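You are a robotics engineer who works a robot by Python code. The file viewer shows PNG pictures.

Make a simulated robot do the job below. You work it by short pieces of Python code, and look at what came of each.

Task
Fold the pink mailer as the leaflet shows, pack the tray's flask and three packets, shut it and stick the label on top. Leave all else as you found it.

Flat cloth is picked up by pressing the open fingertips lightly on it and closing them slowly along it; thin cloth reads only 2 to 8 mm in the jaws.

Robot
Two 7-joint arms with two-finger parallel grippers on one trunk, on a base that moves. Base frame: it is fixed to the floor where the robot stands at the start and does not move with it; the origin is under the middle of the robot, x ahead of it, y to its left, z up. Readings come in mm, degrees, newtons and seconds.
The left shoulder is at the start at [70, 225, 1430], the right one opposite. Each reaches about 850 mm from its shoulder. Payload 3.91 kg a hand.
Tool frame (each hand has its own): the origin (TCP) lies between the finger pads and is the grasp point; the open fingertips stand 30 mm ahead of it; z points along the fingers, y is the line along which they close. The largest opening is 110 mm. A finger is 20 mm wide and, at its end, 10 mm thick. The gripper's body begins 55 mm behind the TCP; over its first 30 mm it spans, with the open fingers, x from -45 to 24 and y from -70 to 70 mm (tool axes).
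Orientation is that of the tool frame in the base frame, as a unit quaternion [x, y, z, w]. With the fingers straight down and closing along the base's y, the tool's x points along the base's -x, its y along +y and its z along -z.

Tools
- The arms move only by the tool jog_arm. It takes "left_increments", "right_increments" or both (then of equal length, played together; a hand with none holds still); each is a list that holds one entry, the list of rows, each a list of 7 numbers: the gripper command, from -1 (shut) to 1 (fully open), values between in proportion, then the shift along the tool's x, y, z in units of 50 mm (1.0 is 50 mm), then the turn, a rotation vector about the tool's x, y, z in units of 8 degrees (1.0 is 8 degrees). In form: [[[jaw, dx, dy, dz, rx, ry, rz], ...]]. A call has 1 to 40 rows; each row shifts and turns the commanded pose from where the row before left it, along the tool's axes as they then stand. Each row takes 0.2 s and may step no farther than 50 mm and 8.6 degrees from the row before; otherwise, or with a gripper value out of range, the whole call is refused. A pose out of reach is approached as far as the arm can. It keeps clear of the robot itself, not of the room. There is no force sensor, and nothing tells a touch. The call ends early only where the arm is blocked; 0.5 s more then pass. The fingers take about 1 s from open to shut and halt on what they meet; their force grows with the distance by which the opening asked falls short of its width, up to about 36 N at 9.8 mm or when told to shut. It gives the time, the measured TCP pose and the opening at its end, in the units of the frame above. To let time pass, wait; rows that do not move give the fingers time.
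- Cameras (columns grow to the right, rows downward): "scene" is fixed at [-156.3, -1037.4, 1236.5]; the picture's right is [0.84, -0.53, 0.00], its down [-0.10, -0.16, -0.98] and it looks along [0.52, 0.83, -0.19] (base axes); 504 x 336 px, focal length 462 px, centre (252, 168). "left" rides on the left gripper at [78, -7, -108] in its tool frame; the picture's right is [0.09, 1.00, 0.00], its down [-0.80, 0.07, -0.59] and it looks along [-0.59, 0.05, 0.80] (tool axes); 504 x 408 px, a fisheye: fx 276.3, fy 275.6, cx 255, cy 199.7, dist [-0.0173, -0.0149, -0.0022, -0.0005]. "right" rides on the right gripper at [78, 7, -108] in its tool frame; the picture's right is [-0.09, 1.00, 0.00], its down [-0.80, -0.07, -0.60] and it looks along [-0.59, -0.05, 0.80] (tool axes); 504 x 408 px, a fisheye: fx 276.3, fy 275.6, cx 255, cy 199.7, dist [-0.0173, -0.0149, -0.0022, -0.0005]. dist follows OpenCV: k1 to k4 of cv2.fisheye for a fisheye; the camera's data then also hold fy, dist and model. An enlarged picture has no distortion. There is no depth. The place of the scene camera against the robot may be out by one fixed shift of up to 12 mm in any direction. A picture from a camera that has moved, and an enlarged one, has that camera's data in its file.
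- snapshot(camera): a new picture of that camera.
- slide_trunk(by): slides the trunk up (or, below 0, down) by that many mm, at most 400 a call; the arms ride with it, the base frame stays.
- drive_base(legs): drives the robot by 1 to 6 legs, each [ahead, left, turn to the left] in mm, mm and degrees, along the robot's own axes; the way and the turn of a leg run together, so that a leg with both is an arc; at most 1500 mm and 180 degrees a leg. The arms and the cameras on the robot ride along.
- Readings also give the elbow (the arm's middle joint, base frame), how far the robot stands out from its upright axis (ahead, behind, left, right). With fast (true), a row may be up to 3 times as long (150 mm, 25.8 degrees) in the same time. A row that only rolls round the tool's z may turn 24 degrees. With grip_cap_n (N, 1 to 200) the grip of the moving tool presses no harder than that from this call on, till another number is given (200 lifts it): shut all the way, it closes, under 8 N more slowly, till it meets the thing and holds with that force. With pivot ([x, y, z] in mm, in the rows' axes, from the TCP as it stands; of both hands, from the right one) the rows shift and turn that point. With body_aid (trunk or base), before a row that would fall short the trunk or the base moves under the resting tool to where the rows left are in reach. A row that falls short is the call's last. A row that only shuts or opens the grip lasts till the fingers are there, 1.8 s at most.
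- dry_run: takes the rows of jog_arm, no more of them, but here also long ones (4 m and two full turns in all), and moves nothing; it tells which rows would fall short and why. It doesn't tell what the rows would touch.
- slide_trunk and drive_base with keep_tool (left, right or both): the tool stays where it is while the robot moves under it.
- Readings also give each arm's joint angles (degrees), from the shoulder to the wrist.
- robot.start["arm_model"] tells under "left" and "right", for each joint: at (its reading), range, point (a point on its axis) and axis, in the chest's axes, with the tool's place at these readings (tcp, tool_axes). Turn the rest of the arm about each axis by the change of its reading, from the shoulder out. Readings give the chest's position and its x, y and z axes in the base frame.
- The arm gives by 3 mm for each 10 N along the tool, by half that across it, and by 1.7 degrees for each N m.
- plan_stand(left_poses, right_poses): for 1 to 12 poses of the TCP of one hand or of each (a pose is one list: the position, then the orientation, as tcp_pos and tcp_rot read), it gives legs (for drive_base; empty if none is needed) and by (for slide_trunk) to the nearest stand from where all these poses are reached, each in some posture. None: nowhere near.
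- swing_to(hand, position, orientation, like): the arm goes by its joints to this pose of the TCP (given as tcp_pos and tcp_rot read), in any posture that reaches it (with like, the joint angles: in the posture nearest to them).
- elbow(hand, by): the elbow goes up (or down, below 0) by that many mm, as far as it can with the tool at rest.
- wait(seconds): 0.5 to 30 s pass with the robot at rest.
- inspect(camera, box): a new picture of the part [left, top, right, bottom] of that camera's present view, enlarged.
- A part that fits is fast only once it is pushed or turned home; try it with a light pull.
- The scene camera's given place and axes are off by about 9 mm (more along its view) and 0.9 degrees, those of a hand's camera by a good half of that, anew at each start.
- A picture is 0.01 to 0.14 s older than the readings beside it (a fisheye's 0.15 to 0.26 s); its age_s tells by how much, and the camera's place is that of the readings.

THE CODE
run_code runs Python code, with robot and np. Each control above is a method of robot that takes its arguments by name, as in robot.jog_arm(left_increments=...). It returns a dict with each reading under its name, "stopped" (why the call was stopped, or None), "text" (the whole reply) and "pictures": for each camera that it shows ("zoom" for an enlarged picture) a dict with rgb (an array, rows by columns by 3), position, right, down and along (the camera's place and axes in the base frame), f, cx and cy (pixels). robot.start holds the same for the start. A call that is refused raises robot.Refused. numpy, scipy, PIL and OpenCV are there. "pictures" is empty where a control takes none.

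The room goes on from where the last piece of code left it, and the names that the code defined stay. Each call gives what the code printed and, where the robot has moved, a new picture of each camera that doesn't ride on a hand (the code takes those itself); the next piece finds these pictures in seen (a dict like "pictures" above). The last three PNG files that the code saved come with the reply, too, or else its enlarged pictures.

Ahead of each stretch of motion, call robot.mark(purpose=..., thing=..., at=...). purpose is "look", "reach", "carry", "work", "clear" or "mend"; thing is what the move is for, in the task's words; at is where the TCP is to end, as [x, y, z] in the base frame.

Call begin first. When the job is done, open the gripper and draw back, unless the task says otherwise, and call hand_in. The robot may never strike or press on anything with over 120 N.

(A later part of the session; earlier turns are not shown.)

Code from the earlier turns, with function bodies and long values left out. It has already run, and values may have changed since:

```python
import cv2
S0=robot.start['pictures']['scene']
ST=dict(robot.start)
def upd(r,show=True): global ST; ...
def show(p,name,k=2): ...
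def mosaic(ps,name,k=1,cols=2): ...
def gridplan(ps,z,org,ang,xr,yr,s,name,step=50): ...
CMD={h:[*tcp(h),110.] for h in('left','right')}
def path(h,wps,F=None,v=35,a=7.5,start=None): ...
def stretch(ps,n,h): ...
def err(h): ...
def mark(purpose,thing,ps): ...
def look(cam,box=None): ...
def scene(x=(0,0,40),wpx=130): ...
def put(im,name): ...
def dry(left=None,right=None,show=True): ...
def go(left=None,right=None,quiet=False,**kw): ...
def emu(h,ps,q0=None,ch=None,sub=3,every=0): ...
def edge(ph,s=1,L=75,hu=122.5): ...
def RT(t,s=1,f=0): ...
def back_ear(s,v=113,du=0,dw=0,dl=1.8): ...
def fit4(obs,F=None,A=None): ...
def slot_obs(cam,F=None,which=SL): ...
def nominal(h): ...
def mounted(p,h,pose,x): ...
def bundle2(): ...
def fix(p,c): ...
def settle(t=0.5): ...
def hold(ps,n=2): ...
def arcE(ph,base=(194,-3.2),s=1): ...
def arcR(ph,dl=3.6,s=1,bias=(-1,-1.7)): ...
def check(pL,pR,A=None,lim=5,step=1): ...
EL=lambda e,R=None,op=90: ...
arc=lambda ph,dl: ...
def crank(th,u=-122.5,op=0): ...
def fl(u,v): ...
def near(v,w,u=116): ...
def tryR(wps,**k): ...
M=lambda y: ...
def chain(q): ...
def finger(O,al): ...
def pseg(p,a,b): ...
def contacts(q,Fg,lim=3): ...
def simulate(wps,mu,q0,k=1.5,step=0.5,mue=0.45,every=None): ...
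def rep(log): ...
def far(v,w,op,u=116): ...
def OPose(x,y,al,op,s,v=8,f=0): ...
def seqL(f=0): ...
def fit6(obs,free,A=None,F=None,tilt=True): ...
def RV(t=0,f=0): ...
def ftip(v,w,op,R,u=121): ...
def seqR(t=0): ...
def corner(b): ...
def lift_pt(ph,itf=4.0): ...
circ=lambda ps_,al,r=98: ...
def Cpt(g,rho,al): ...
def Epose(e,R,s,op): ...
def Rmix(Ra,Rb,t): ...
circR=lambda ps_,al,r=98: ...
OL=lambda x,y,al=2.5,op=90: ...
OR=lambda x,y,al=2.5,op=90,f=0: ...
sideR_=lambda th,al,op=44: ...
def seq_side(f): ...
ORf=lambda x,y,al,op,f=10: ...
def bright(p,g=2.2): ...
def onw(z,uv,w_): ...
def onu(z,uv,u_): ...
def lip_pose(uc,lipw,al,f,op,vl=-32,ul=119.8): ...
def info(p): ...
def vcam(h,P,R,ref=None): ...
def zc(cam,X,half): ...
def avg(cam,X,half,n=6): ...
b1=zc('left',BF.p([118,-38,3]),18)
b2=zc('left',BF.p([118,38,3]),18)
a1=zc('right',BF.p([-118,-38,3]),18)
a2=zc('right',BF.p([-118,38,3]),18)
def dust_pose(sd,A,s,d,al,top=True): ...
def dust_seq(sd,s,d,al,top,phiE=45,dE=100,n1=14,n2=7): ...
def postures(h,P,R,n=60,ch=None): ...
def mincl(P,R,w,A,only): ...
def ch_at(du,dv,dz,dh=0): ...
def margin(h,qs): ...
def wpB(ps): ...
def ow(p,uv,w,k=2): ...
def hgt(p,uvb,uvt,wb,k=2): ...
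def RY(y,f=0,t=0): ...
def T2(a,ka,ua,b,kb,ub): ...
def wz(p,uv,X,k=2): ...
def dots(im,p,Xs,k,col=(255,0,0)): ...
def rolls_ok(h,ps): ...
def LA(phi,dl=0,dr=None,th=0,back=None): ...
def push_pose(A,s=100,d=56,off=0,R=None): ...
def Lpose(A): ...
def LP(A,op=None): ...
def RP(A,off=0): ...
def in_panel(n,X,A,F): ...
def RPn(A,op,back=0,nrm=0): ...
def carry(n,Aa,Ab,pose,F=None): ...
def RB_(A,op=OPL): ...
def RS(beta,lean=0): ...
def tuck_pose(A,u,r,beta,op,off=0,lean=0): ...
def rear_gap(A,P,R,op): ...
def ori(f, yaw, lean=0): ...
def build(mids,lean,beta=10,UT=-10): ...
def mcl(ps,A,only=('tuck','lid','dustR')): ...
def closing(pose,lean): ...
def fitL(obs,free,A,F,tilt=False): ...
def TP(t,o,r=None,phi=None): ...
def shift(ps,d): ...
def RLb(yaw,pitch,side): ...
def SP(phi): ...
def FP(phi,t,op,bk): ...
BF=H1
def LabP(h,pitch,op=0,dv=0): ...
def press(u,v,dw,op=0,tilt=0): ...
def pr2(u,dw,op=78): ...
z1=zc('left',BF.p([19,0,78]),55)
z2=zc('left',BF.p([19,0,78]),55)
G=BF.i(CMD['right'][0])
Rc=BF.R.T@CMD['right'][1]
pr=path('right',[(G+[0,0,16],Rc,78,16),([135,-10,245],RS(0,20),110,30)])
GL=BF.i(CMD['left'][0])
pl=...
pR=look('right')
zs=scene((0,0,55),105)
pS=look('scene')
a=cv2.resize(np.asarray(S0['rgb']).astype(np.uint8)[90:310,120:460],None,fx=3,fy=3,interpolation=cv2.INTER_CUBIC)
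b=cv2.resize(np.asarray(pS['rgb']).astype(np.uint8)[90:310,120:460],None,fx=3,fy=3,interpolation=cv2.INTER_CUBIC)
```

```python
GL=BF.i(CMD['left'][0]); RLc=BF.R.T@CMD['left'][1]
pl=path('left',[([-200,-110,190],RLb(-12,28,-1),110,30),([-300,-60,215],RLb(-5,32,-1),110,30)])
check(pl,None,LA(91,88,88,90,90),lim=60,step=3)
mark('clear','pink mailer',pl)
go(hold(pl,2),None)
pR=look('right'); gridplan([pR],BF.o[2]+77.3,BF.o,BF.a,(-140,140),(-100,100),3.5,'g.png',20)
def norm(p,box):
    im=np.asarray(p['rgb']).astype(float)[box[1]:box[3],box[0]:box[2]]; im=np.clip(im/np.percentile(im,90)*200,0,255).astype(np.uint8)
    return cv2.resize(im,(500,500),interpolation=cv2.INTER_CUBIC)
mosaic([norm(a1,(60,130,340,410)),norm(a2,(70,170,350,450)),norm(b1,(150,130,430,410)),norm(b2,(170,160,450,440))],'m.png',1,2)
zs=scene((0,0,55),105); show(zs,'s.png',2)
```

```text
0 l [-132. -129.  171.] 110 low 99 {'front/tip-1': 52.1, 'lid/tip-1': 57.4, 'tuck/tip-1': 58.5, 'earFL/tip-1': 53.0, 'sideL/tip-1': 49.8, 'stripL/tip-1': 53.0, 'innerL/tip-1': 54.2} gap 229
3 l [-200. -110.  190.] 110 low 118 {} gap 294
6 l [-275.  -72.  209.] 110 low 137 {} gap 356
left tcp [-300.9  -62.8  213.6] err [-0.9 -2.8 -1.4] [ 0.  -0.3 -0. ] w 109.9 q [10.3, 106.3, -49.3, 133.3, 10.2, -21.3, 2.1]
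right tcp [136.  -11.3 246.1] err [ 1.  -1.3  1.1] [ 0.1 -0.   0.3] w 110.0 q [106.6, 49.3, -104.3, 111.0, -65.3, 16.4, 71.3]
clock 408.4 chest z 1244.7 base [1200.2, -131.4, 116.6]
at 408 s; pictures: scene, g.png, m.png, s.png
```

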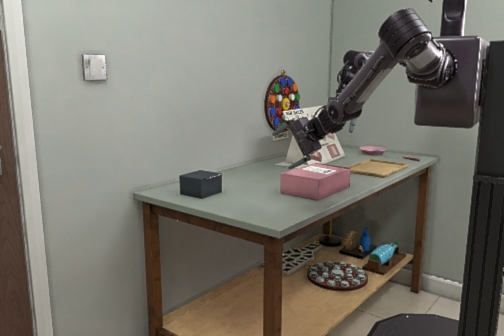

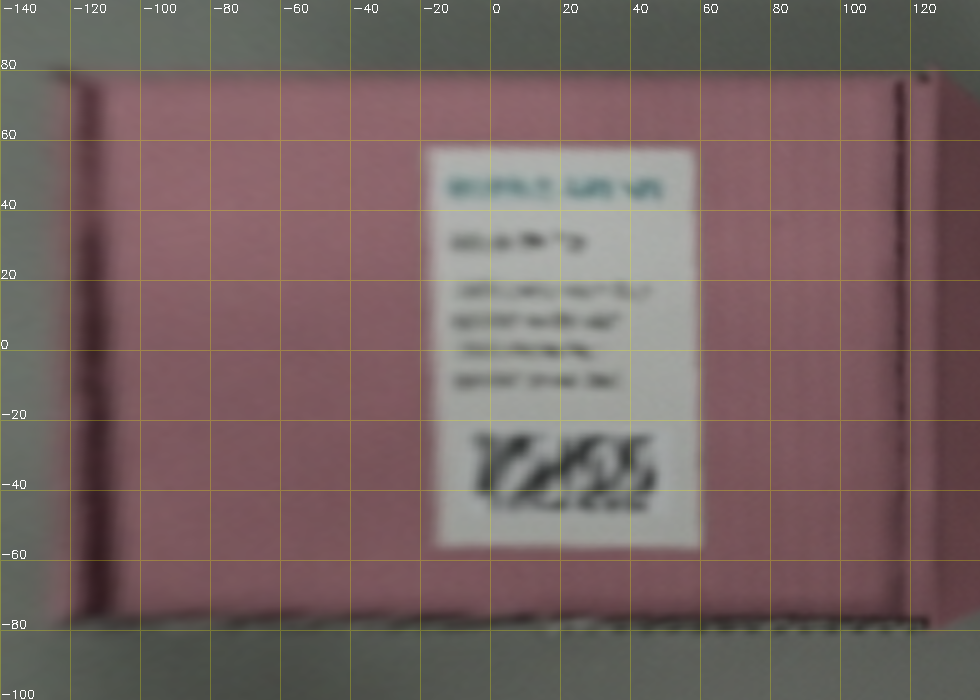

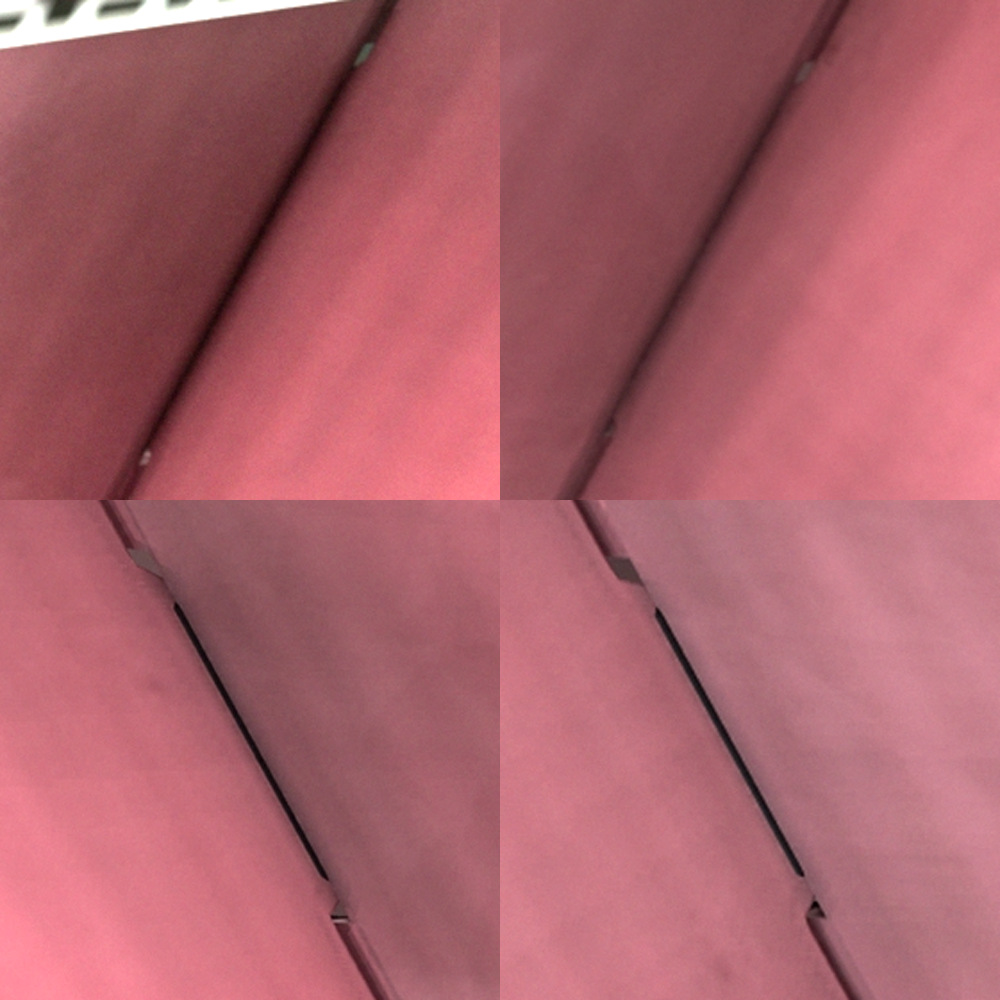

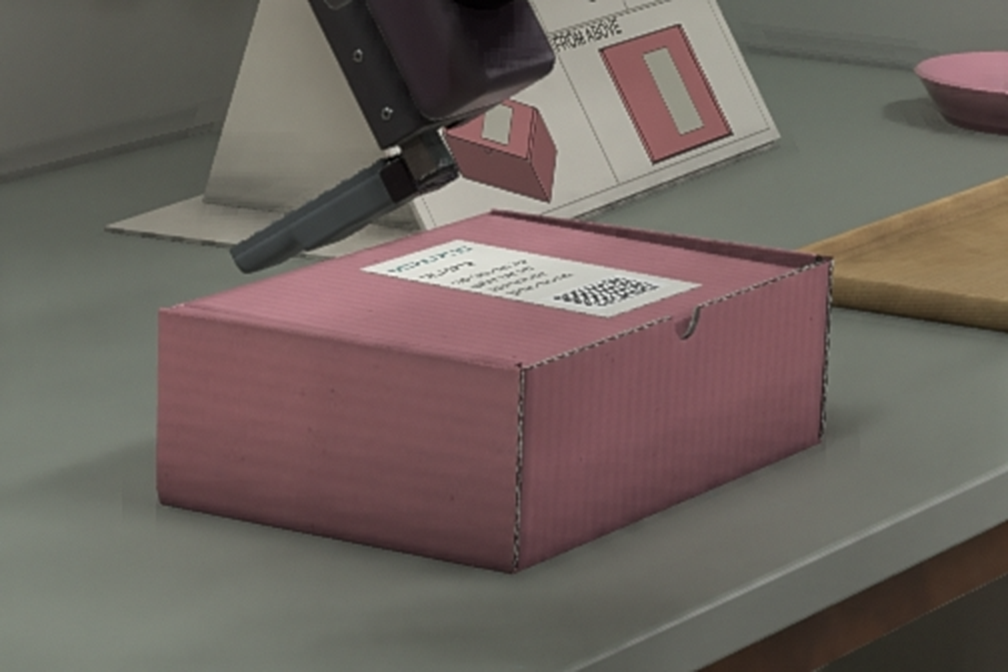

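Request:
hand_in()

```text
Handed in.
```

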